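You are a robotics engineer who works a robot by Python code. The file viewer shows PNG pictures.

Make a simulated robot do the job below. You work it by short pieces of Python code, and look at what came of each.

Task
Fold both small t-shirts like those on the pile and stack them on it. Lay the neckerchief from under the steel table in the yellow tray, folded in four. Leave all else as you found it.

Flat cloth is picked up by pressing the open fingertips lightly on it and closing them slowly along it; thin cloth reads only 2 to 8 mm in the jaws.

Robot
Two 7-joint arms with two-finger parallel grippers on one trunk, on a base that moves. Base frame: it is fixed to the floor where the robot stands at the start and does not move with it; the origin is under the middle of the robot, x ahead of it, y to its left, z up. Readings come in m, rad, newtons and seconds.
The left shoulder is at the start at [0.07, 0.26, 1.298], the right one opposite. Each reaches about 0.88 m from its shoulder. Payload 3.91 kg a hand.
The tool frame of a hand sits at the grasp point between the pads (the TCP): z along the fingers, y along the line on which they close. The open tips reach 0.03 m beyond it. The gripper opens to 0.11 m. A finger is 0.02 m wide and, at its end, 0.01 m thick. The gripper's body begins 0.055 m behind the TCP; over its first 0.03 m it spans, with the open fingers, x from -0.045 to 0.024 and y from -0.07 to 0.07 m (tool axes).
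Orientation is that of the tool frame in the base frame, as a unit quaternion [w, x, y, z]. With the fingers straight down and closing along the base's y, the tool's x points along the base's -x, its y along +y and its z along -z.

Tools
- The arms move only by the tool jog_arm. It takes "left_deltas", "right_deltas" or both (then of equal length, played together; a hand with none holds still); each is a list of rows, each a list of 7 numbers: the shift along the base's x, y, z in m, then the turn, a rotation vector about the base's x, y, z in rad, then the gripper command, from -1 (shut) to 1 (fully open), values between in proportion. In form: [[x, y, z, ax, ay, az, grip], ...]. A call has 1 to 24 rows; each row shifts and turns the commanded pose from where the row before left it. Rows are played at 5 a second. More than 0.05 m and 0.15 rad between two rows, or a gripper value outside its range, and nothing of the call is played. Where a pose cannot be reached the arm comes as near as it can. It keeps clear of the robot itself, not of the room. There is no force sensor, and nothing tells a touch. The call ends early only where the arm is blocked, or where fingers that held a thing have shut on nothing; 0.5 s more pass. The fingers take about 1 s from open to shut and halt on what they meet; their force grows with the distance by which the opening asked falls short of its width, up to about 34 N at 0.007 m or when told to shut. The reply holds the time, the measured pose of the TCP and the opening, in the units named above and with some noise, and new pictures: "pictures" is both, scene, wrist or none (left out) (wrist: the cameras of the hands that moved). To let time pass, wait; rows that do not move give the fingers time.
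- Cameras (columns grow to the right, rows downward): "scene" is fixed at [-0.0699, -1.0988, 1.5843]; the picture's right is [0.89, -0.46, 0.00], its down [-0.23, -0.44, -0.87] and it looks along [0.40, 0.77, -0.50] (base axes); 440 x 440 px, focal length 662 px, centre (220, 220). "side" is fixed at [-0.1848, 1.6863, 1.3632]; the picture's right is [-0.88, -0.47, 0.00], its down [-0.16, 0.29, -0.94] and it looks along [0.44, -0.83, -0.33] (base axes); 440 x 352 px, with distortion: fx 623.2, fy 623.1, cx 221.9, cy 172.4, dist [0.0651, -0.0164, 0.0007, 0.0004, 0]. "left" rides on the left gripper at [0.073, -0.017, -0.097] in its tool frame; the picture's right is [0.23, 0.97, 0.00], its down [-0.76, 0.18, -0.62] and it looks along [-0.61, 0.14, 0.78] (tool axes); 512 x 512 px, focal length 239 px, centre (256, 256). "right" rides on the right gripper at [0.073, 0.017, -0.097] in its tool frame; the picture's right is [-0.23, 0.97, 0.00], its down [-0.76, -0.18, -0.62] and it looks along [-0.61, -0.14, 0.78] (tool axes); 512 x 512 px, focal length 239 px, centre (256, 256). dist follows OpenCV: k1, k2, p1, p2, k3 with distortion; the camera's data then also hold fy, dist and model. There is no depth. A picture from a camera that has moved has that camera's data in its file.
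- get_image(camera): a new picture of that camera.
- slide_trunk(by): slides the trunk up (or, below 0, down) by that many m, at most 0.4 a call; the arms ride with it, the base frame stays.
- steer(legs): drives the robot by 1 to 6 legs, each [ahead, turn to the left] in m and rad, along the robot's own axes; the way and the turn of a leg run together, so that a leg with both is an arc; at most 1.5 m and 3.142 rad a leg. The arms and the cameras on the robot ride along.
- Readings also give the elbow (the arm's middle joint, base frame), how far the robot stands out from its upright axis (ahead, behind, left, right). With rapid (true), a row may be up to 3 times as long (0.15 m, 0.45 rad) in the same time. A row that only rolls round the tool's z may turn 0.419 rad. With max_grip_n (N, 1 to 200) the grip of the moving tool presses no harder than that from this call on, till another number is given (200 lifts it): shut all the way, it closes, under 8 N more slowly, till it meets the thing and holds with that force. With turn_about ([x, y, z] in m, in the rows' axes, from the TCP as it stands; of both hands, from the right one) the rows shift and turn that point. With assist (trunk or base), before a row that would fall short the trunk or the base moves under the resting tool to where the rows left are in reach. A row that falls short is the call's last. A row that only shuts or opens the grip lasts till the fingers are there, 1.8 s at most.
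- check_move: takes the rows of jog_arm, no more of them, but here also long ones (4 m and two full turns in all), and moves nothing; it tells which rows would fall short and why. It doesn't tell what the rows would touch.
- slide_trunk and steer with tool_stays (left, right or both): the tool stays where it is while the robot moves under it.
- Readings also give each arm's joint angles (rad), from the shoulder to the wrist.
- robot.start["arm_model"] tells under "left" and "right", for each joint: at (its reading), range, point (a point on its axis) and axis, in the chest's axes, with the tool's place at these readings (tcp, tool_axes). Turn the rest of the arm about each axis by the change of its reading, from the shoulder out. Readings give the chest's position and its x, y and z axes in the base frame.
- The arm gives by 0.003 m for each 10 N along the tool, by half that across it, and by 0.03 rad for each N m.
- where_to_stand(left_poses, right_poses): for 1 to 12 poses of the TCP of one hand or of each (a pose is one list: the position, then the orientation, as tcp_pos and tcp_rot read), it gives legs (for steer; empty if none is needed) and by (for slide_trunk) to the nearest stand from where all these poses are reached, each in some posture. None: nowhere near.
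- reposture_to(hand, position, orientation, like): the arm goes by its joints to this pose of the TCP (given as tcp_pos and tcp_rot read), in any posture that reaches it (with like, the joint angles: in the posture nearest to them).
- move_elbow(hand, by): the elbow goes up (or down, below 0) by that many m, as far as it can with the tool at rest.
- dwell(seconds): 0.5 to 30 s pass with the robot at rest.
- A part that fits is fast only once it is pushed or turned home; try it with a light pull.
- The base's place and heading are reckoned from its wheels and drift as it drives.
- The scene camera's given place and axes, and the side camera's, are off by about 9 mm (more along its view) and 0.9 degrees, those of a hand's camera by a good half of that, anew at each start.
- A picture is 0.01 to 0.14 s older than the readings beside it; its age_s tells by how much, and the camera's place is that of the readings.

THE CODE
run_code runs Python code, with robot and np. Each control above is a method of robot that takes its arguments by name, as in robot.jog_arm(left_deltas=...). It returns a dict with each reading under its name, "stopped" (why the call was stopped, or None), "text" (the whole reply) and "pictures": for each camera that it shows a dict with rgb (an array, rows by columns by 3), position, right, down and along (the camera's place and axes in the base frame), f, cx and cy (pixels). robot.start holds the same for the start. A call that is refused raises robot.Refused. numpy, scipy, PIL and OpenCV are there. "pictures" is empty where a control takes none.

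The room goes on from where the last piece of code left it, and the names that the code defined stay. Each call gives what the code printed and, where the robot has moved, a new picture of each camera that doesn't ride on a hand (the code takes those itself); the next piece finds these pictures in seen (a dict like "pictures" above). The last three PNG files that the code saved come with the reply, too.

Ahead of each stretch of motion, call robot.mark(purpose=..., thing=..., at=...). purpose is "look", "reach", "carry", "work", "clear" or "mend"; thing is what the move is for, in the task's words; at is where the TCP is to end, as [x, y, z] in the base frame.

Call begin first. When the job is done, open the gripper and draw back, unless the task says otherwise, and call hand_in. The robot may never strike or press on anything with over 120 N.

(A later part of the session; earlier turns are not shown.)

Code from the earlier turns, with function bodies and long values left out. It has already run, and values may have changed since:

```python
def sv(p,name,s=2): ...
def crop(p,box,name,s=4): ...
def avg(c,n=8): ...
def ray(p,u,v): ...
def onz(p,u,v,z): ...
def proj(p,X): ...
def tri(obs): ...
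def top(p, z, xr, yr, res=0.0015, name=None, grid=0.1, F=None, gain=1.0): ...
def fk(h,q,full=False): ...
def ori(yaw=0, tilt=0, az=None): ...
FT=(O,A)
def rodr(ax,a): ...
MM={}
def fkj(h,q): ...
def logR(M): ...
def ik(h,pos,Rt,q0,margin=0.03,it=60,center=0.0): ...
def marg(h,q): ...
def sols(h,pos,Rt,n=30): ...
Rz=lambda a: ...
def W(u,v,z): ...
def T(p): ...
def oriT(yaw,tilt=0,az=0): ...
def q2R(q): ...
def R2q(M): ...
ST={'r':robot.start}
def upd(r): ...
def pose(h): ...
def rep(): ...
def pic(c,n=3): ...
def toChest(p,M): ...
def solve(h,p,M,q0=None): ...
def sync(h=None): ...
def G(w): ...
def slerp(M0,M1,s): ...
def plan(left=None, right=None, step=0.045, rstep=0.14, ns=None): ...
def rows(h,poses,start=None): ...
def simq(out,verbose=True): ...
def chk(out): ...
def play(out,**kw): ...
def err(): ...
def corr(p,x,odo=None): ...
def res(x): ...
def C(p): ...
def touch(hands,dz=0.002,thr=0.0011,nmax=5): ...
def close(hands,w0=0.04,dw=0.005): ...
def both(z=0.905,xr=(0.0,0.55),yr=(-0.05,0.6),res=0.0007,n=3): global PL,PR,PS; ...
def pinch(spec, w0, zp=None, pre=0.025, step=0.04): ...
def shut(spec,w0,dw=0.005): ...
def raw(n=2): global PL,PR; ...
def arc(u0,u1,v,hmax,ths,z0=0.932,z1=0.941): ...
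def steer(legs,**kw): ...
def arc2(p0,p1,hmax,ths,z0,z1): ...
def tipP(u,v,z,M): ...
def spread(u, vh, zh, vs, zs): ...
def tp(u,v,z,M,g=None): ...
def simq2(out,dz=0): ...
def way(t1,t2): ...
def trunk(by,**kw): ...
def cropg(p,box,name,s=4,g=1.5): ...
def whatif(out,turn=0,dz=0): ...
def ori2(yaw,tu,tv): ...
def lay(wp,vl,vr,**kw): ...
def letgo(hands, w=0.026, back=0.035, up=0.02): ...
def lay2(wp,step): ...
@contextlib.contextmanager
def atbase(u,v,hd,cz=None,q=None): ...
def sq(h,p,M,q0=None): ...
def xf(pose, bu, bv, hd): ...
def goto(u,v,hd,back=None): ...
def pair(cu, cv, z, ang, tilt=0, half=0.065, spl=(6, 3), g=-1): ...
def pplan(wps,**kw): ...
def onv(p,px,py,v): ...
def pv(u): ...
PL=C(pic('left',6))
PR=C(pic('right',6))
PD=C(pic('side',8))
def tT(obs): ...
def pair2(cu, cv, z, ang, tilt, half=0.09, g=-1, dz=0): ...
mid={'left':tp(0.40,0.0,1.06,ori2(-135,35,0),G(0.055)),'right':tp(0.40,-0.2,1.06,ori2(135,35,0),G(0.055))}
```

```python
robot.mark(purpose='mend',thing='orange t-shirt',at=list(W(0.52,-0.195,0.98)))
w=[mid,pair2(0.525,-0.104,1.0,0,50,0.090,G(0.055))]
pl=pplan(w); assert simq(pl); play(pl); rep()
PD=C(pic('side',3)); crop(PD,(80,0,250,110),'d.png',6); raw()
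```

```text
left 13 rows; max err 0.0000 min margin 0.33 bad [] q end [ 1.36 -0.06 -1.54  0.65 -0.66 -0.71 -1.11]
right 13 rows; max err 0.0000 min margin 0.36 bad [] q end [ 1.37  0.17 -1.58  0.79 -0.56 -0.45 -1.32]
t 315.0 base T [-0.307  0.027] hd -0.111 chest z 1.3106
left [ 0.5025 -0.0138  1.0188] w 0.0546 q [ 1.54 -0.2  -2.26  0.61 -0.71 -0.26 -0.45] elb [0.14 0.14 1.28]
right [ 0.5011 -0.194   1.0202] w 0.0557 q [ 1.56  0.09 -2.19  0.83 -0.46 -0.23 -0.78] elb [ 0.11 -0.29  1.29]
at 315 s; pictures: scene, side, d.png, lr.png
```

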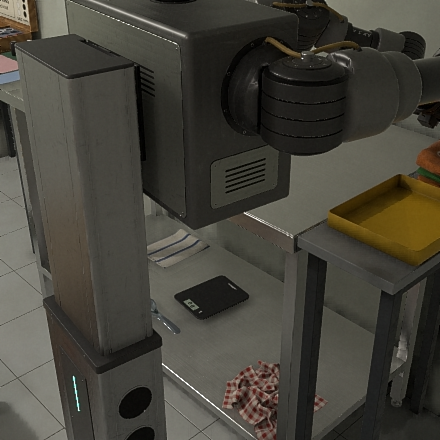

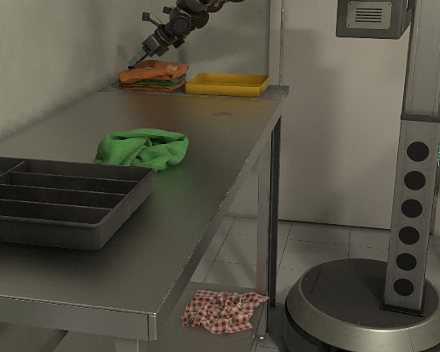

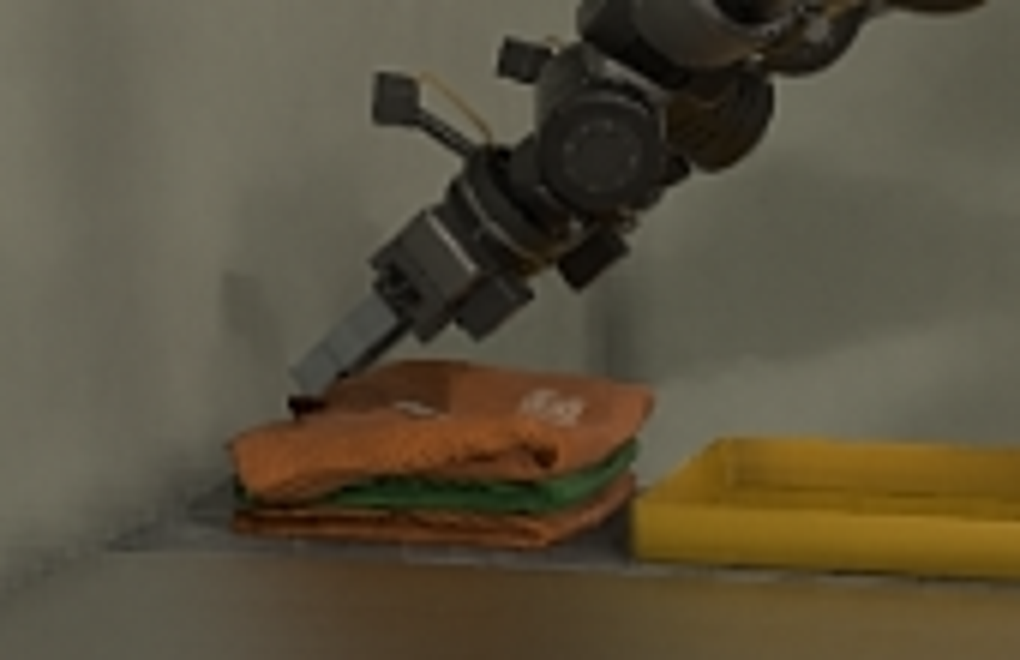

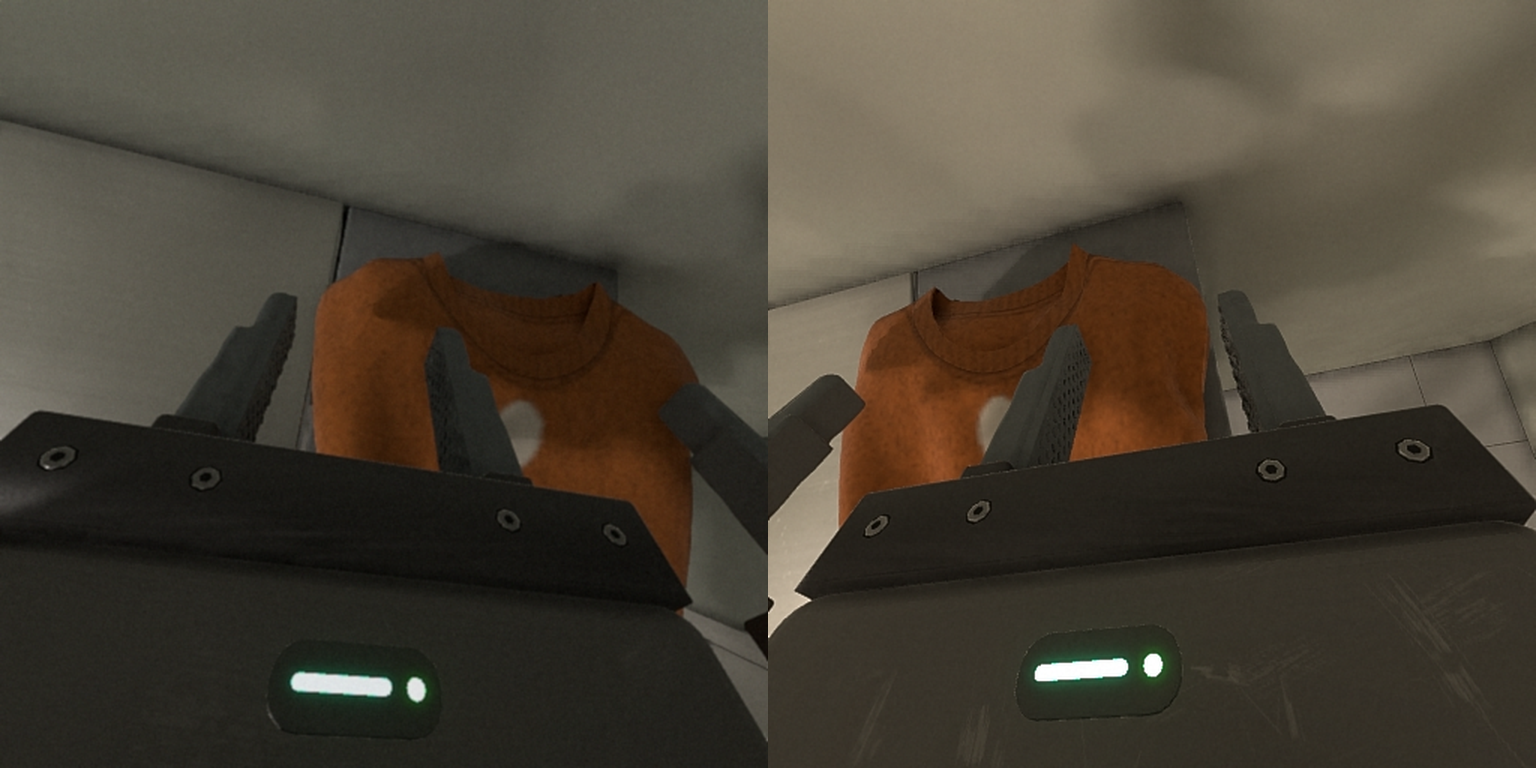

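```python
top(PL,0.95,(0.42,0.66),(-0.26,0.06),res=0.0004,F=FT,grid=0.025,name='l.png',gain=1.6)
top(PR,0.955,(0.42,0.66),(-0.26,0.06),res=0.0004,F=FT,grid=0.025,name='r.png',gain=1.3)
print(T(PL['position']),T(PR['position']))
```

```text
[ 0.47714684 -0.00118555  1.13681251] [ 0.47143494 -0.21035238  1.1352628 ]
at 315 s; pictures: l.png, r.png
```

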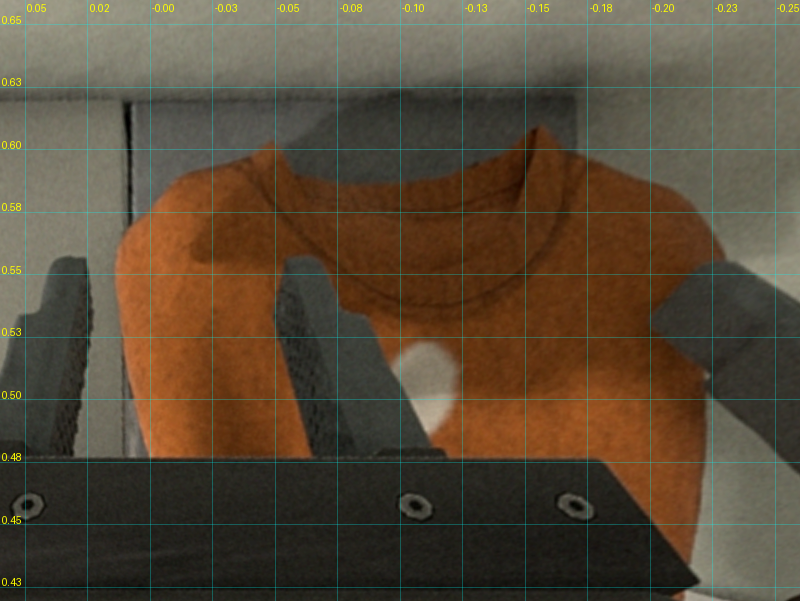

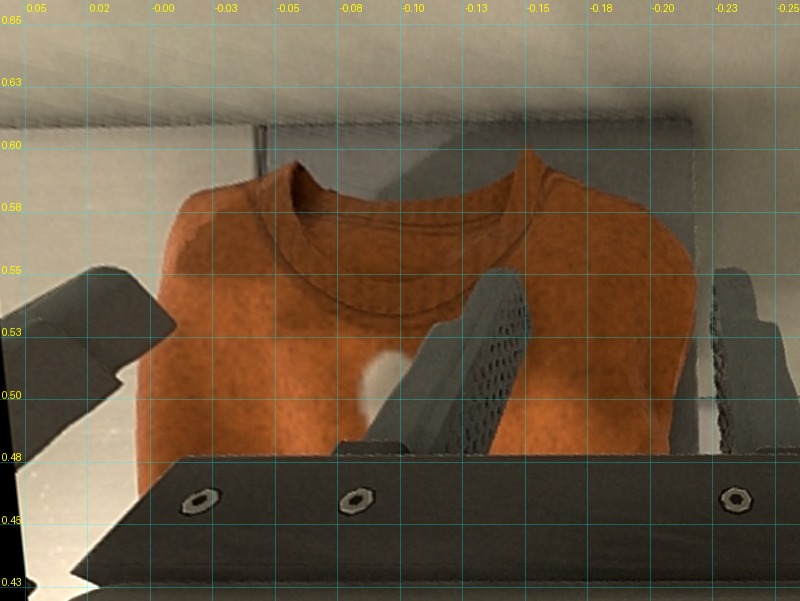

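```python
w=[pair2(0.552,-0.104,0.9575,0,53,0.091,G(0.055),dz=-0.003)]
pl=pplan(w,step=0.015); assert simq(pl); play(pl)
pl=plan(left=[(None,None,G(x)) for x in(0.045,0.035,0.025,0.015,0.0,0.0)],right=[(None,None,G(x)) for x in(0.045,0.035,0.025,0.015,0.0,0.0)]); play(pl); err()
PD=C(pic('side',3)); crop(PD,(80,0,250,110),'d.png',6); raw()
```

```text
left 4 rows; max err 0.0006 min margin 0.14 bad [] q end [ 1.17 -0.26 -0.96  0.18 -0.02 -0.61 -2.08]
right 4 rows; max err 0.0000 min margin 0.34 bad [] q end [ 1.27 -0.01 -1.52  0.37 -0.37 -0.28 -1.56]
left meas [ 0.5285 -0.0095  0.9752] d [0.0004 0.0035 0.0026] rot [ 0.002 -0.007  0.005] w 0.0087
right meas [ 0.5273 -0.1949  0.9789] d [-0.0007  0.0001  0.0003] rot [0.001 0.003 0.001] w 0.0
at 322 s; pictures: scene, side, d.png, lr.png
```

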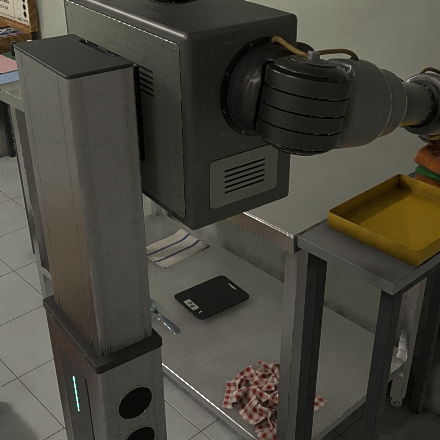

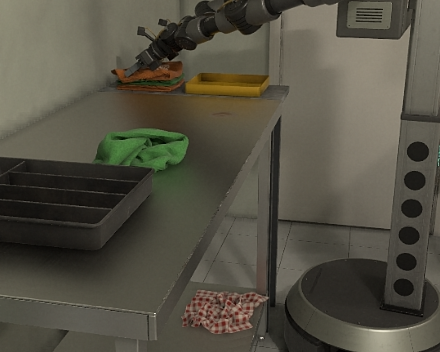

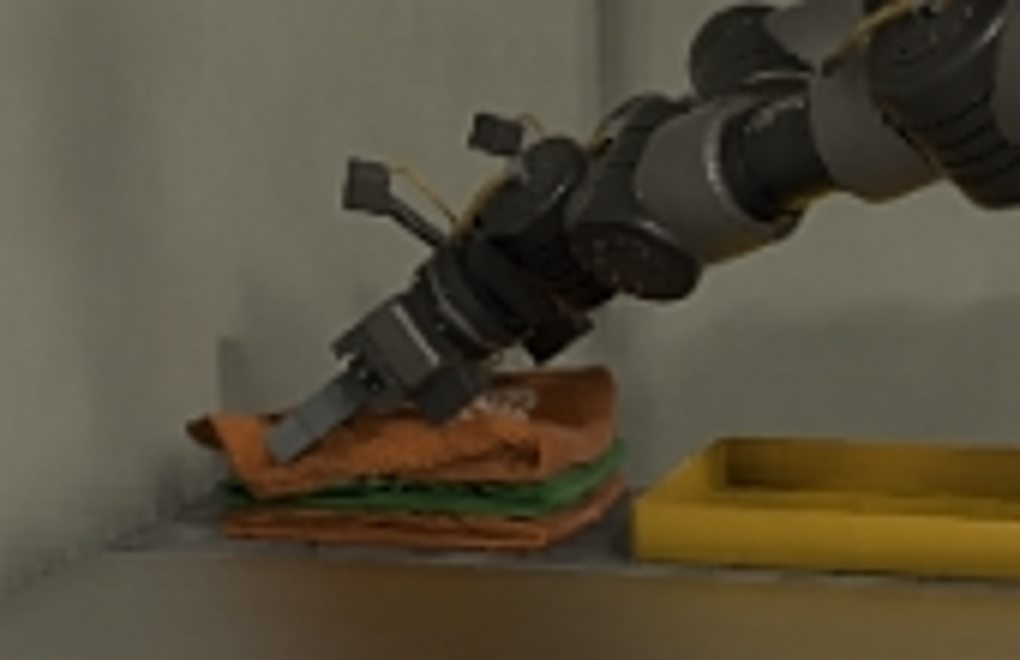

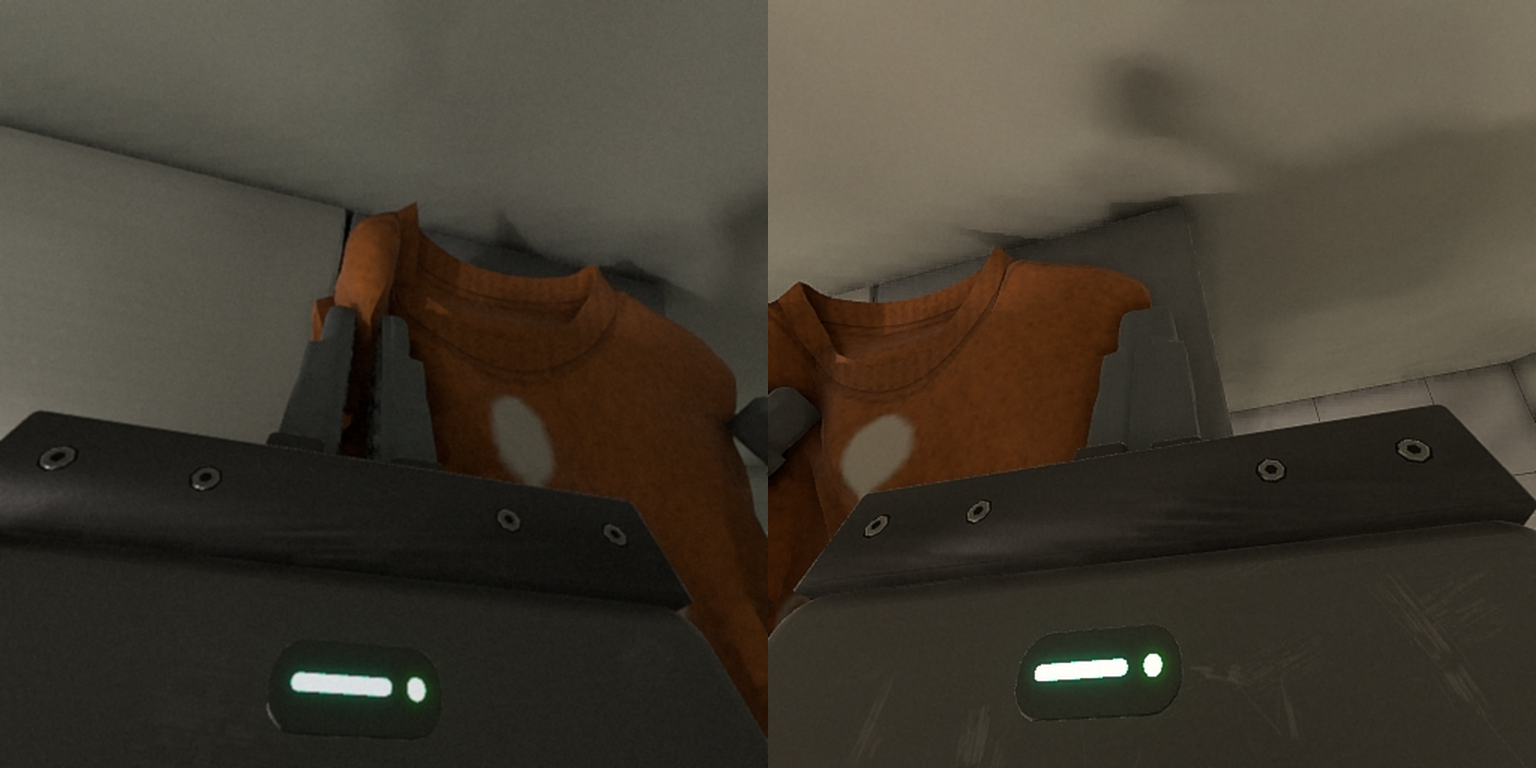

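```python
rep()
PD=C(pic('side',8)); crop(PD,(105,45,205,105),'d.png',11)
print('pile bottom far-left',onv(PD,80+222/6,528/6,-0.02),'before',onv(PD,80+233/6,528/6,-0.02))
print('near-right',onv(PD,80+628/6,480/6,-0.2),'before',onv(PD,80+636/6,480/6,-0.2))
top(PL,0.96,(0.42,0.66),(-0.26,0.06),res=0.0004,F=FT,grid=0.025,name='l.png',gain=1.6)
top(PR,0.96,(0.42,0.66),(-0.26,0.06),res=0.0004,F=FT,grid=0.025,name='r.png',gain=1.3)
```

```text
t 322.0 base T [-0.307  0.027] hd -0.111 chest z 1.3106
left [ 0.5285 -0.0095  0.9752] w 0.0087 q [ 1.16 -0.24 -0.94  0.22  0.   -0.63 -2.12] elb [0.11 0.12 1.18]
right [ 0.5273 -0.1949  0.9789] w 0.0 q [ 1.37 -0.05 -2.16  0.39 -0.34 -0.08 -0.93] elb [ 0.1  -0.24  1.22]
pile bottom far-left [ 0.584 -0.02   0.907] before [ 0.577 -0.02   0.908]
near-right [ 0.392 -0.2    0.909] before [ 0.387 -0.2    0.91 ]
at 322 s; pictures: d.png, l.png, r.png
```

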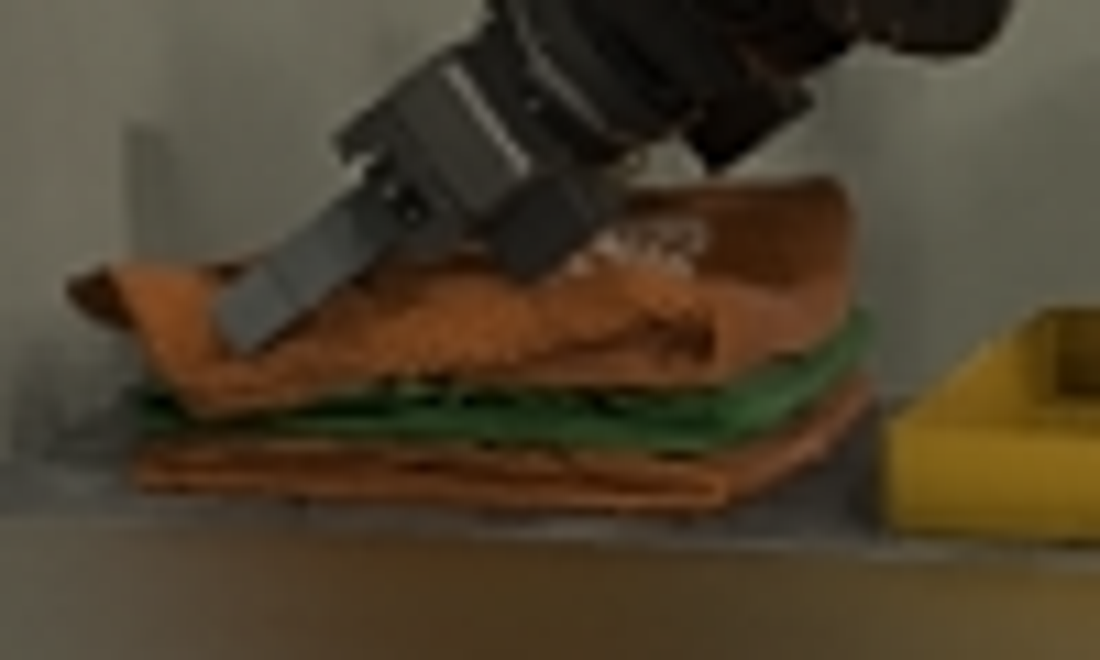

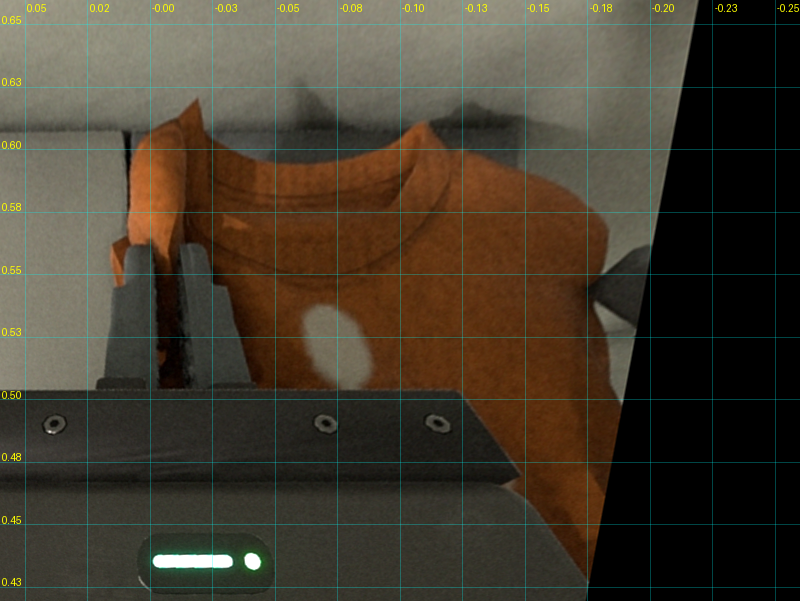

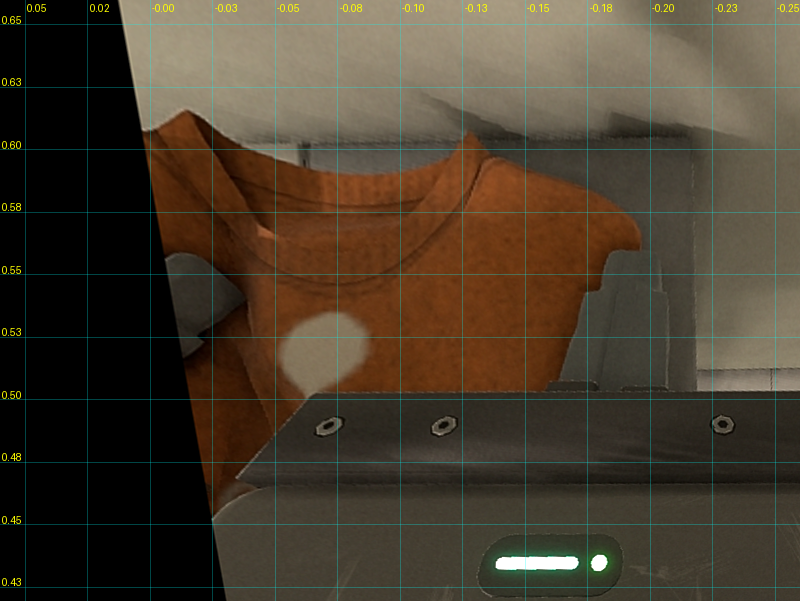

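```python
MRc=Rz(np.radians(10))@ori2(180,53,0)
wp=[tp(0.545,-0.205,0.985,MRc,G(0.03)),tp(0.548,-0.183,0.99,MRc,G(0.05)),tp(0.548,-0.183,0.959,MRc,G(0.05))]
cl=[tp(0.548,-0.183+(0.05-x)*0.4,0.959,MRc,G(x)) for x in(0.04,0.03,0.02,0.012,0,0)]
pl=plan(right=wp+cl,step=[0.02,0.02,0.012]+[1]*6); simq(pl); t=chk(pl)
if 'every row' in t:
    play(plan(right=wp,step=[0.02,0.02,0.012])); err(); raw()
```

```text
right 13 rows; max err 0.0000 min margin 0.32 bad [] q end [ 1.27 -0.02 -1.52  0.35 -0.37 -0.13 -1.66]
check: every row is in reach
left meas [ 0.5278 -0.0101  0.975 ] d [-0.0003  0.0029  0.0024] rot [ 0.001 -0.009  0.004] w 0.0087
right meas [ 0.5236 -0.1874  0.9769] d [-0.0008 -0.0003 -0.0002] rot [-0.001 -0.003 -0.   ] w 0.0504
at 324 s; pictures: scene, side, lr.png
```

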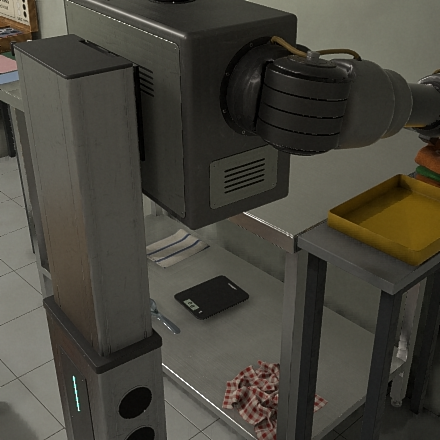

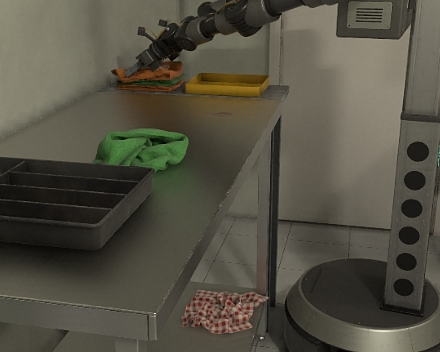

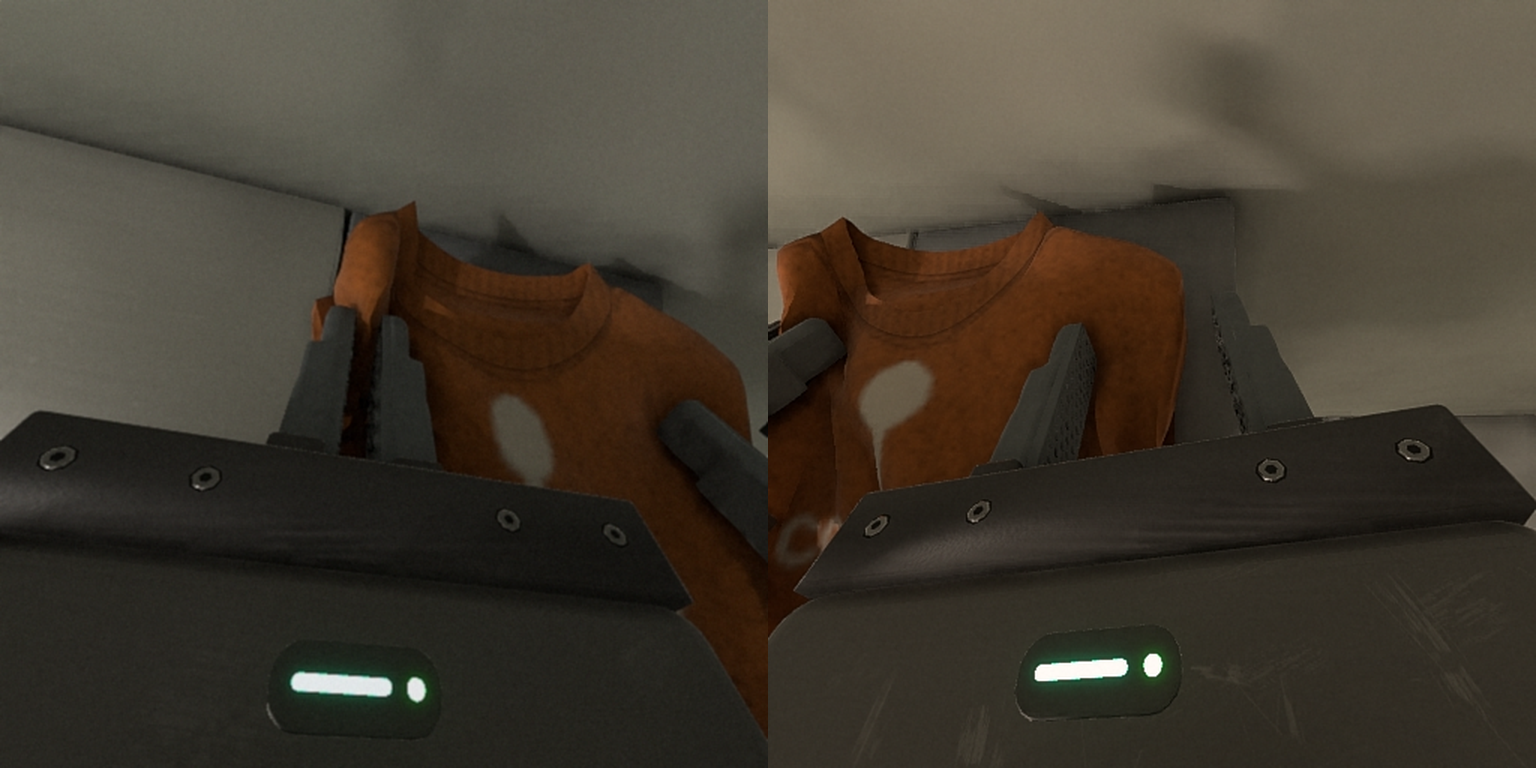

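```python
cl=[tp(0.548,-0.183,0.9535,MRc,G(0.05))]+[tp(0.548-(0.05-x)*0.07,-0.183+(0.05-x)*0.42,0.9535,MRc,G(x)) for x in(0.04,0.03,0.02,0.012,0,0)]
pl=plan(right=cl); assert simq(pl); play(pl); err(); raw()
```

```text
right 7 rows; max err 0.0000 min margin 0.34 bad [] q end [ 1.26  0.   -1.54  0.4  -0.36 -0.15 -1.64]
left meas [ 0.5273 -0.0101  0.9751] d [-0.0008  0.0029  0.0025] rot [ 0.001 -0.008  0.003] w 0.0087
right meas [ 0.521  -0.169   0.9747] d [ 0.0001 -0.0029  0.0031] rot [-0.    -0.005 -0.005] w 0.0042
at 326 s; pictures: scene, side, lr.png
```

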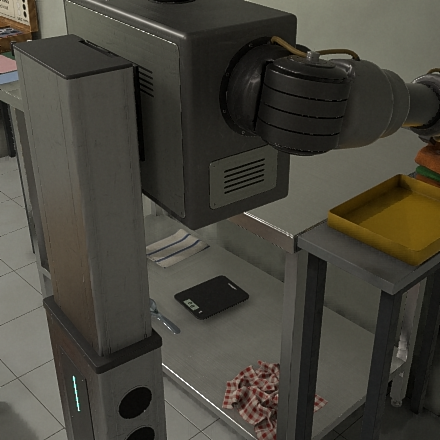

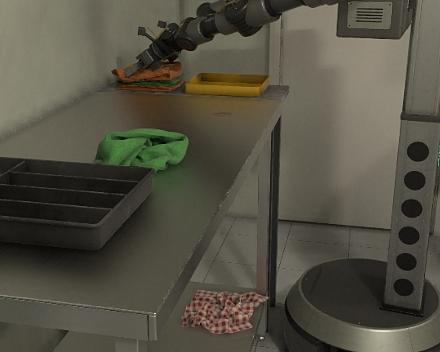

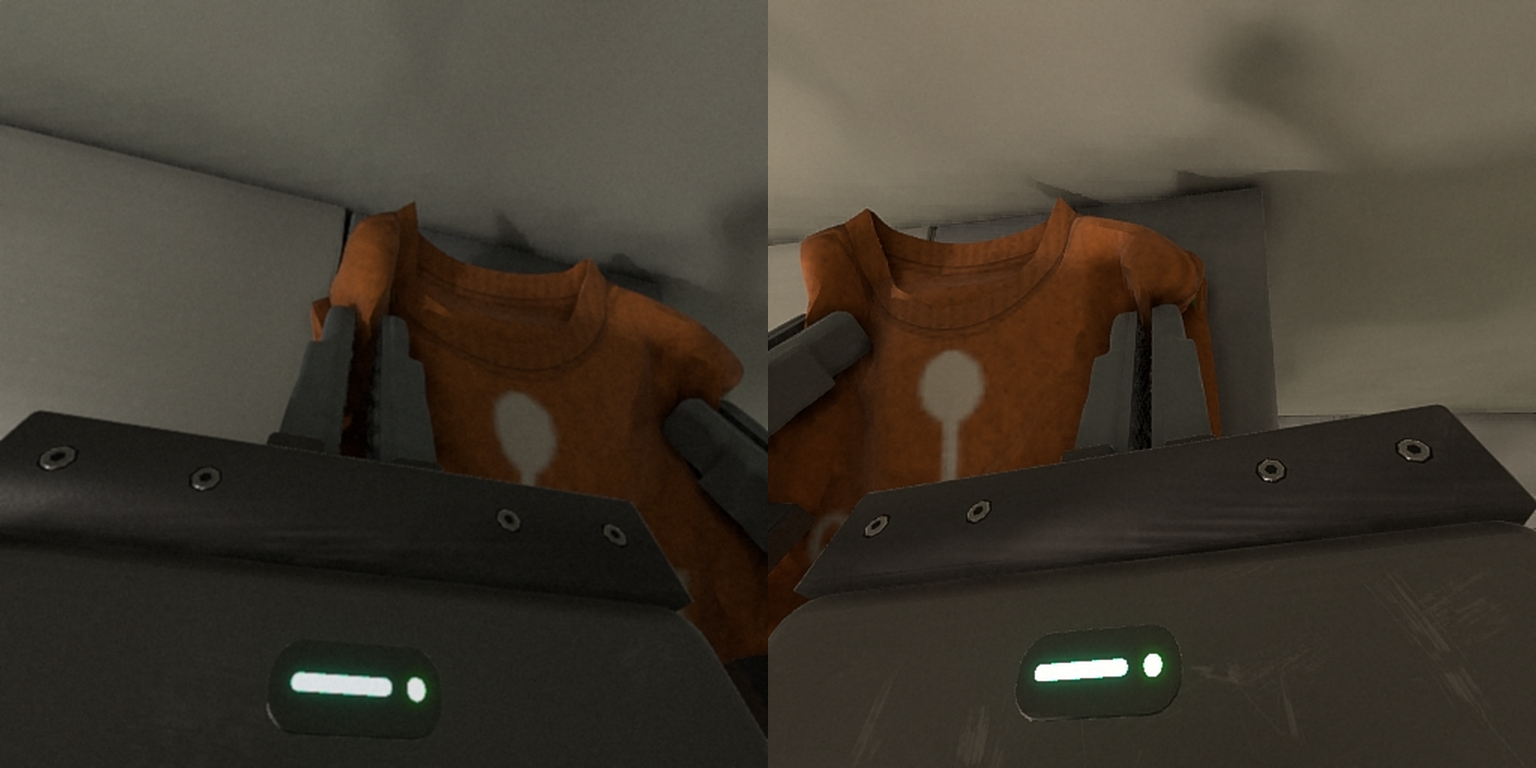

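```python
robot.mark(purpose='mend',thing='orange t-shirt',at=list(W(0.40,-0.19,1.40)))
w=[{'left':tp(0.545,-0.012,0.985,ori2(-180,55,0)),'right':tp(0.54,-0.17,0.985,Rz(np.radians(9))@ori2(180,55,0))},pair2(0.50,-0.095,1.10,0,60,0.086)]
pl=pplan(w,step=[0.015,0.035]); assert simq(pl); play(pl); err()
PD=C(pic('side',3)); crop(PD,(80,0,250,110),'d.png',6); raw()
```

```text
left 7 rows; max err 0.0000 min margin 0.23 bad [] q end [ 1.24  0.11 -1.16  1.16 -0.51 -1.19 -1.47]
right 7 rows; max err 0.0000 min margin 0.44 bad [] q end [ 1.35  0.32 -1.34  1.22 -0.57 -0.79 -1.4 ]
left meas [ 0.4741 -0.0084  1.1153] d [0.0001 0.0006 0.0003] rot [-0.008  0.001 -0.   ] w 0.0084
right meas [ 0.4741 -0.1812  1.1146] d [ 0.     -0.0002 -0.0004] rot [-0.001  0.003  0.004] w 0.0039
at 328 s; pictures: scene, side, d.png, lr.png
```

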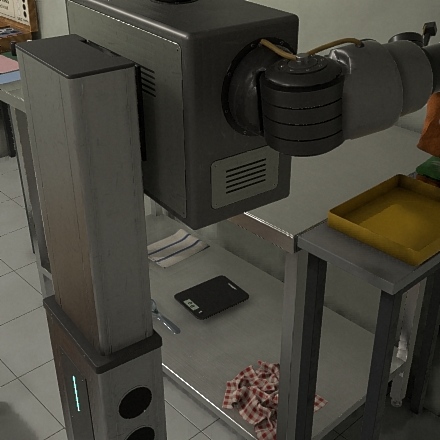

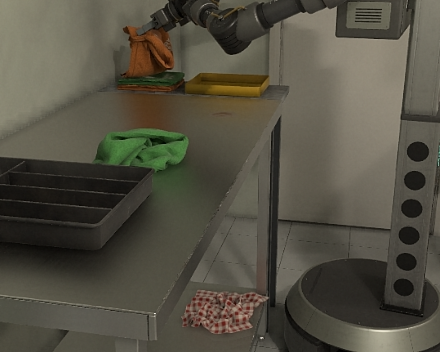

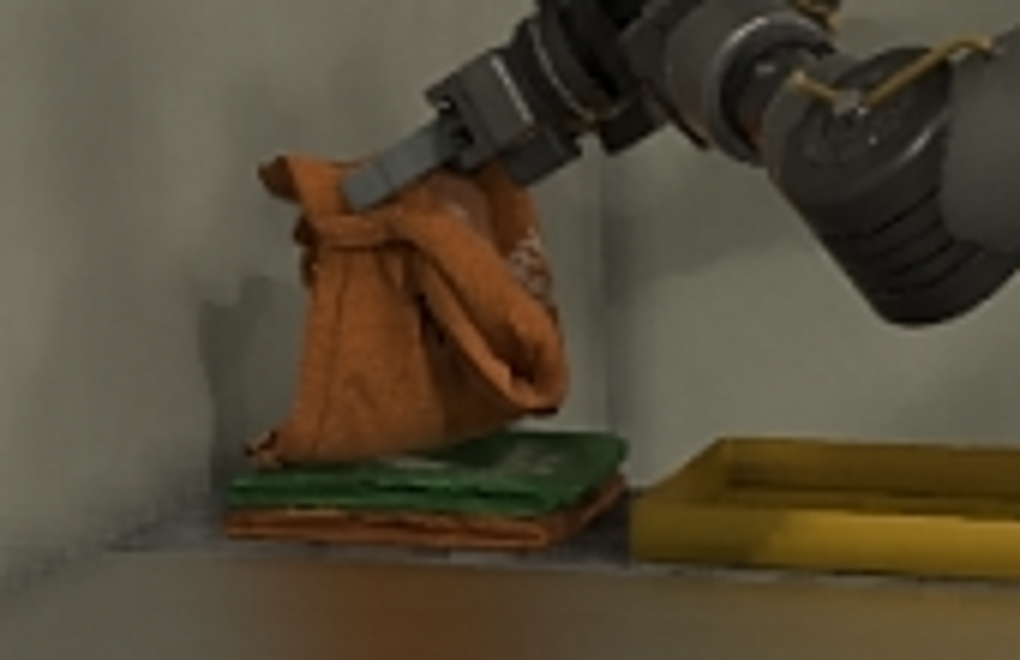

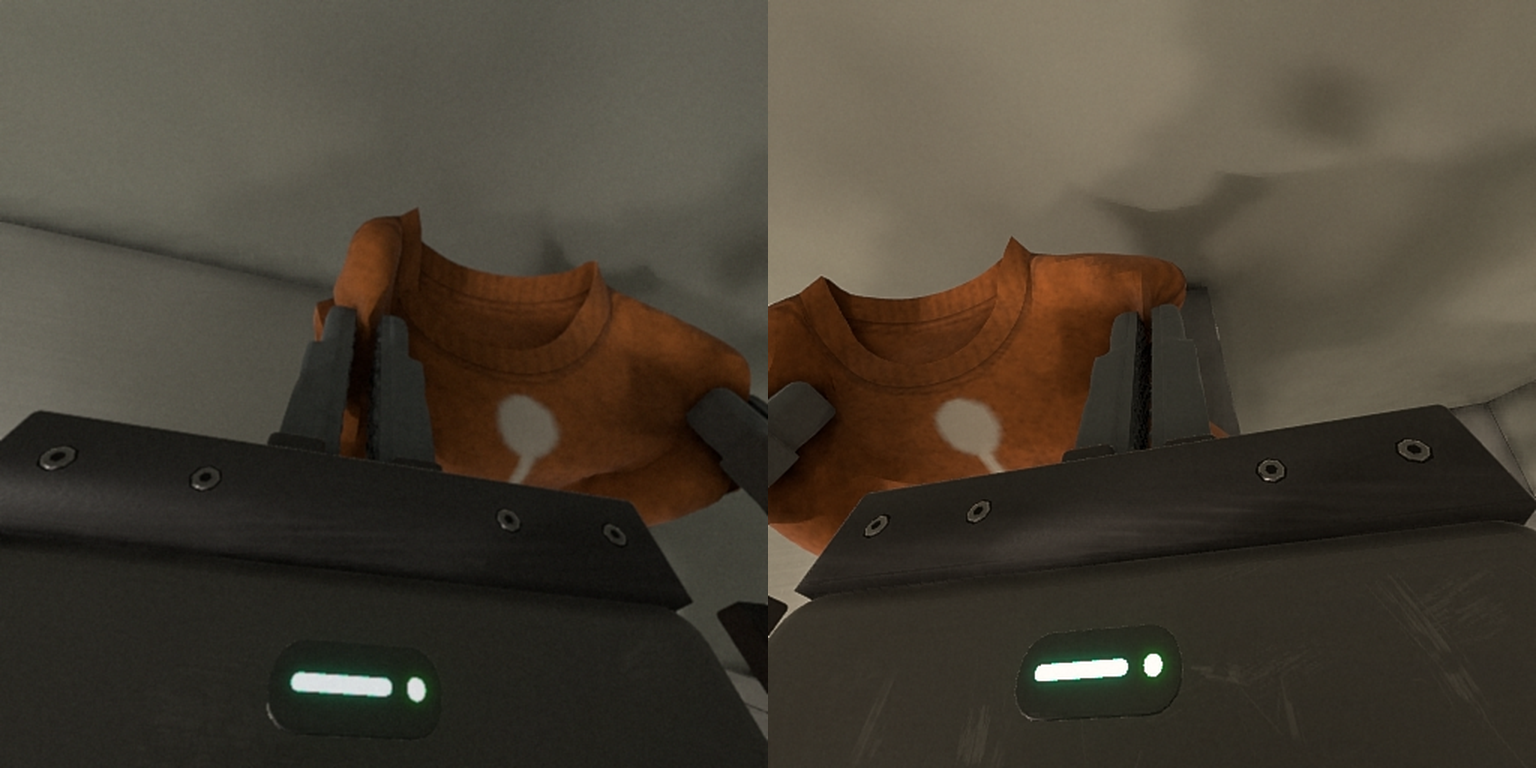

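```python
rep()
robot.mark(purpose='mend',thing='orange t-shirt',at=list(W(0.30,0.15,1.27)))
w=[pair2(0.42,-0.08,1.22,0,60,0.086),pair2(0.33,-0.06,1.27,0,55,0.086)]
pl=pplan(w); assert simq(pl); t=chk(pl)
if 'every row' in t and play(pl):
    steer([[0,0.52]])
    PD=C(pic('side',3)); crop(PD,(90,0,290,150),'d.png',5); raw()
```

```text
t 327.7 base T [-0.307  0.027] hd -0.111 chest z 1.31
left [ 0.4741 -0.0084  1.1153] w 0.0084 q [ 1.07  0.06 -0.96  1.22 -0.01 -1.26 -2.11] elb [0.13 0.24 1.14]
right [ 0.4741 -0.1812  1.1146] w 0.0039 q [ 1.7   0.24 -2.06  1.24 -0.5  -0.55 -0.78] elb [ 0.09 -0.35  1.35]
left 7 rows; max err 0.0453 min margin 0.02 bad [6] q end [ 1.09  0.14 -0.86  1.94  0.21 -1.99 -2.51]
right 7 rows; max err 0.0000 min margin 0.36 bad [] q end [ 2.21  0.3  -1.95  1.91 -1.11 -0.44 -0.09]
Traceback (most recent call last):
  File "code112", line 4, in <module>
    pl=pplan(w); assert simq(pl); t=chk(pl)
                        ~~~~^^^^
AssertionError
at 328 s; pictures: none, as the robot has not moved
```

```python
chk(pl)
w=[pair2(0.44,-0.08,1.22,0,70,0.086),pair2(0.36,-0.06,1.27,0,75,0.086)]
pl2=pplan(w); simq(pl2); chk(pl2)
print([ (j['range']) for j in robot.start['arm_model']['left']['joints']] if 'joints' in robot.start['arm_model']['left'] else MM['left'].keys())
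```

```text
check: every row is in reach
left 6 rows; max err 0.0000 min margin 0.21 bad [] q end [ 1.14  0.21 -0.92  1.96 -0.34 -1.79 -1.84]
right 6 rows; max err 0.0000 min margin 0.29 bad [] q end [ 1.96  0.34 -1.81  1.95 -1.18 -1.   -0.16]
check: every row is in reach
dict_keys(['ax', 'pt', 'at', 'tcp', 'R', 'rg'])
at 329 s; pictures: scene, side
```

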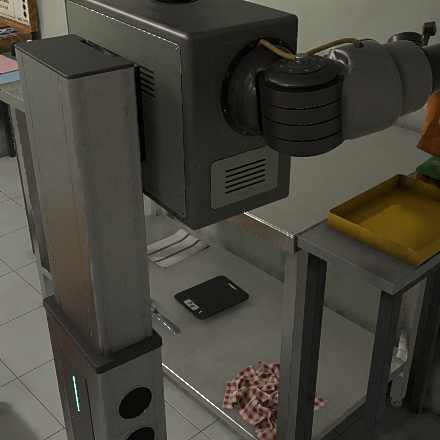

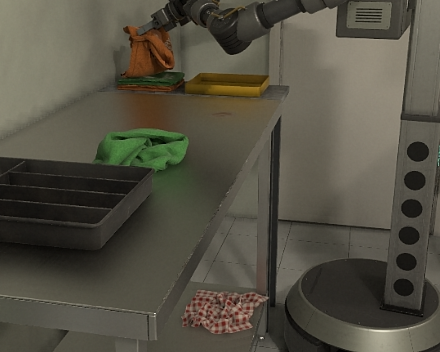

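```python
if play(pl2):
    steer([[0,0.52]])
    PD=C(pic('side',3)); crop(PD,(90,0,290,150),'d.png',5); raw()
```

```text
t 332.5 base T [-0.31   0.024] hd 0.402 chest z 1.3112
left [0.2482 0.3419 1.277 ] w 0.0084 q [ 1.23  0.27 -1.12  1.96  0.   -1.78 -1.98] elb [-0.05  0.5   1.2 ]
right [0.3339 0.1919 1.277 ] w 0.0039 q [ 1.99  0.33 -1.86  1.95 -1.14 -0.99 -0.14] elb [ 0.21 -0.14  1.45]
at 333 s; pictures: scene, side, d.png, lr.png
```

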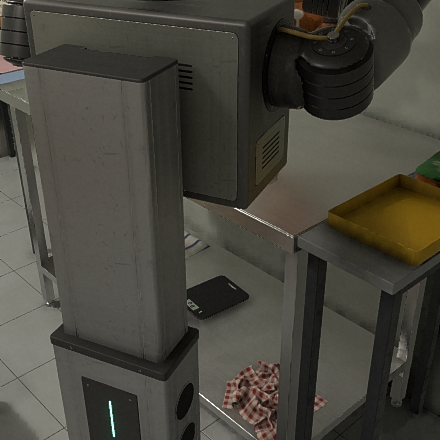

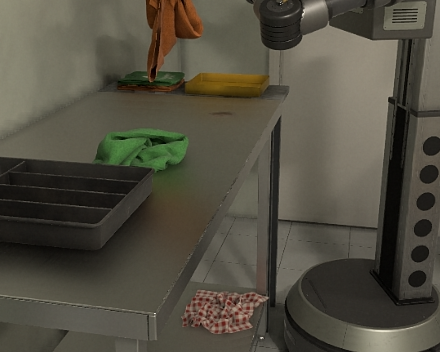

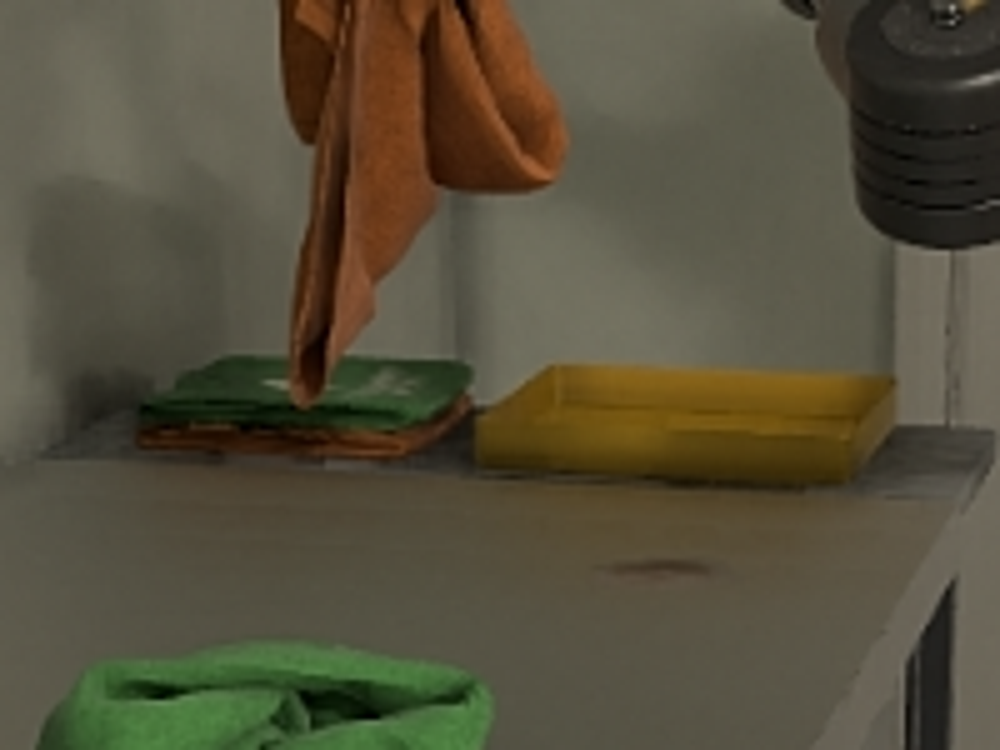

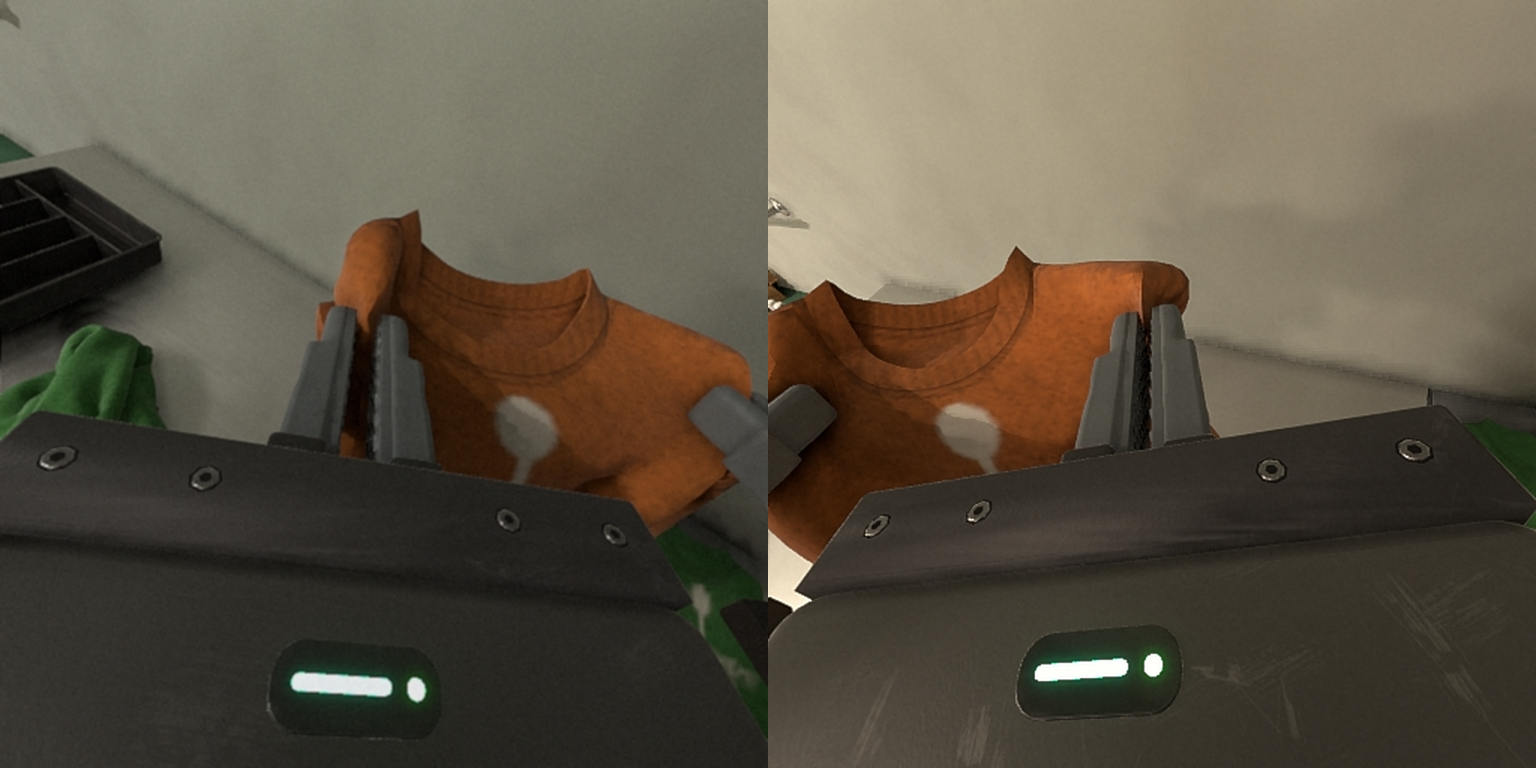

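```python
for v in (0.25,0.3,0.35): print(onv(PD,90+305/5,405/5,v),onv(PD,90+520/5,190/5,v))
r=upd(robot.move_elbow(hand='left',by=0.25)); rep()
w=[pair2(0.27,0.40,1.20,20,50,0.086),pair2(0.26,0.40,1.165,18,45,0.086),pair2(0.25,0.28,1.07,10,30,0.086),pair2(0.24,0.17,1.0,5,20,0.086)]
pl=pplan(w); simq(pl); chk(pl)
```

```text
[0.363 0.25  0.994] [0.229 0.25  1.123]
[0.345 0.3   1.005] [0.215 0.3   1.13 ]
[0.327 0.35  1.015] [0.201 0.35  1.137]
t 335.6 base T [-0.31   0.024] hd 0.4 chest z 1.3104
left [0.2478 0.3419 1.2772] w 0.0084 q [ 1.74  0.19 -2.02  1.88  1.44 -1.93 -2.54] elb [-0.02  0.48  1.36]
right [0.3334 0.1922 1.2772] w 0.0039 q [ 1.99  0.33 -1.86  1.95 -1.14 -0.99 -0.14] elb [ 0.21 -0.14  1.45]
left 12 rows; max err 0.0000 min margin 0.04 bad [] q end [ 0.59 -0.3  -0.33  1.64 -0.25 -1.95 -2.81]
right 12 rows; max err 0.0000 min margin 0.19 bad [] q end [ 1.88  0.24 -2.16  1.97 -1.13 -0.23  0.41]
check: every row is in reach
at 336 s; pictures: scene, side
```

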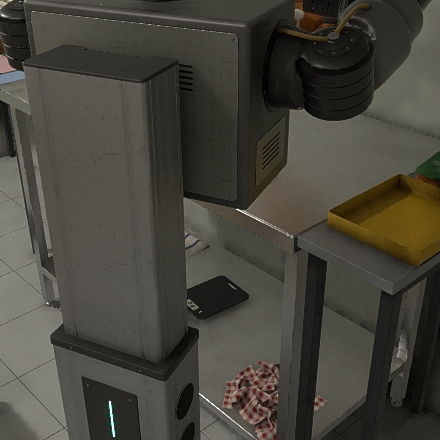

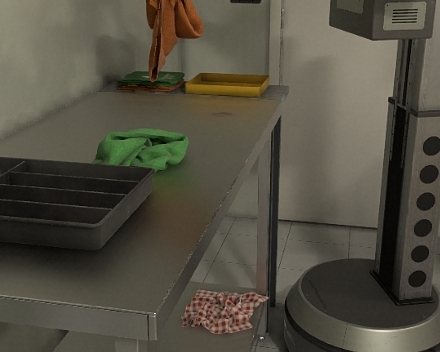

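```python
def elbows(out,h):
    q=np.array(ST['r'][h+'_joint angles']); r=ST['r']; Cx=np.array(r['chest axes']).T
    for p in out[h]:
        pc,Mc=toChest(p[0],p[1]); q,e=ik(h,pc,Mc,q,it=40,center=0.0,margin=0.02); pts=fkj(h,q)[3]
        print(q.round(2),round(e,4),T(Cx@pts[3]+r['chest position']).round(2))
w=[pair2(0.31,0.39,1.20,26,68,0.086),pair2(0.31,0.39,1.165,24,66,0.086),pair2(0.31,0.28,1.075,16,60,0.086),pair2(0.30,0.17,1.02,10,55,0.086)]
pl=pplan(w,step=0.04); elbows(pl,'left'); simq(pl); chk(pl); print(MM['left']['rg'])
```

```text
[ 1.63  0.28 -1.91  1.89  1.45 -1.84 -2.67] 0.0 [-0.03  0.51  1.32]
[ 1.47  0.35 -1.72  1.89  1.45 -1.75 -2.86] 0.0 [-0.05  0.53  1.27]
[ 1.17  0.38 -1.28  1.9   1.16 -1.61 -2.98] 0.0 [-0.08  0.53  1.18]
[ 0.9   0.32 -0.84  1.91  0.74 -1.51 -2.98] 0.0 [-0.11  0.5   1.1 ]
[ 0.75  0.24 -0.64  1.9   0.53 -1.43 -2.98] 0.0001 [-0.12  0.46  1.06]
[ 0.73  0.22 -0.69  1.89  0.53 -1.42 -2.97] 0.0 [-0.13  0.46  1.05]
[ 0.71  0.2  -0.73  1.88  0.54 -1.4  -2.95] 0.0 [-0.13  0.44  1.04]
[ 0.68  0.17 -0.77  1.86  0.54 -1.38 -2.94] 0.0 [-0.13  0.43  1.03]
[ 0.66  0.14 -0.8   1.83  0.53 -1.36 -2.94] 0.0 [-0.13  0.42  1.02]
[ 0.66  0.13 -0.87  1.82  0.56 -1.36 -2.92] 0.0 [-0.13  0.41  1.02]
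[ 0.67  0.11 -0.93  1.8   0.58 -1.37 -2.9 ] 0.0 [-0.12  0.4   1.02]
[ 0.67  0.08 -0.98  1.77  0.59 -1.36 -2.89] 0.0 [-0.12  0.39  1.02]
[ 0.66  0.05 -1.02  1.74  0.6  -1.36 -2.88] 0.0 [-0.12  0.38  1.02]
left 13 rows; max err 0.0000 min margin 0.27 bad [] q end [ 0.91  0.18 -1.08  1.74 -0.66 -1.35 -1.52]
right 13 rows; max err 0.0000 min margin 0.10 bad [] q end [ 1.86 -0.01 -2.47  2.04 -1.31 -0.86  0.86]
check: every row is in reach
[[-1.15192  2.96706]
 [-0.40143  2.56563]
 [-2.56563  2.56563]
 [ 0.03491  2.51327]
 [-1.46608  1.46608]
 [-2.00713  2.00713]
 [-3.00197  3.00197]]
at 336 s; pictures: scene, side
```

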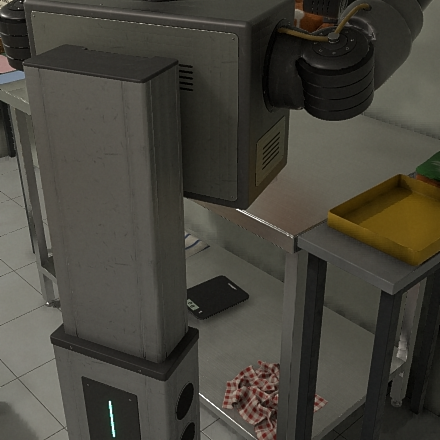

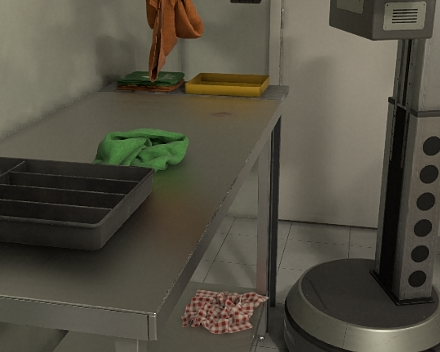

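```python
robot.mark(purpose='mend',thing='orange t-shirt',at=list(W(0.28,0.09,1.04)))
play(pl); rep()
PD=C(pic('side',3)); crop(PD,(90,0,290,150),'d.png',5); raw()
```

```text
t 340.2 base T [-0.31   0.024] hd 0.4 chest z 1.3104
left [0.2599 0.2517 1.0374] w 0.0084 q [ 0.72  0.11 -1.05  1.76  0.3  -1.38 -2.53] elb [-0.11  0.41  1.03]
right [0.2896 0.0812 1.0393] w 0.0039 q [ 1.84  0.02 -2.42  2.05 -1.36 -0.87  0.85] elb [ 0.19 -0.03  1.39]
at 340 s; pictures: scene, side, d.png, lr.png
```

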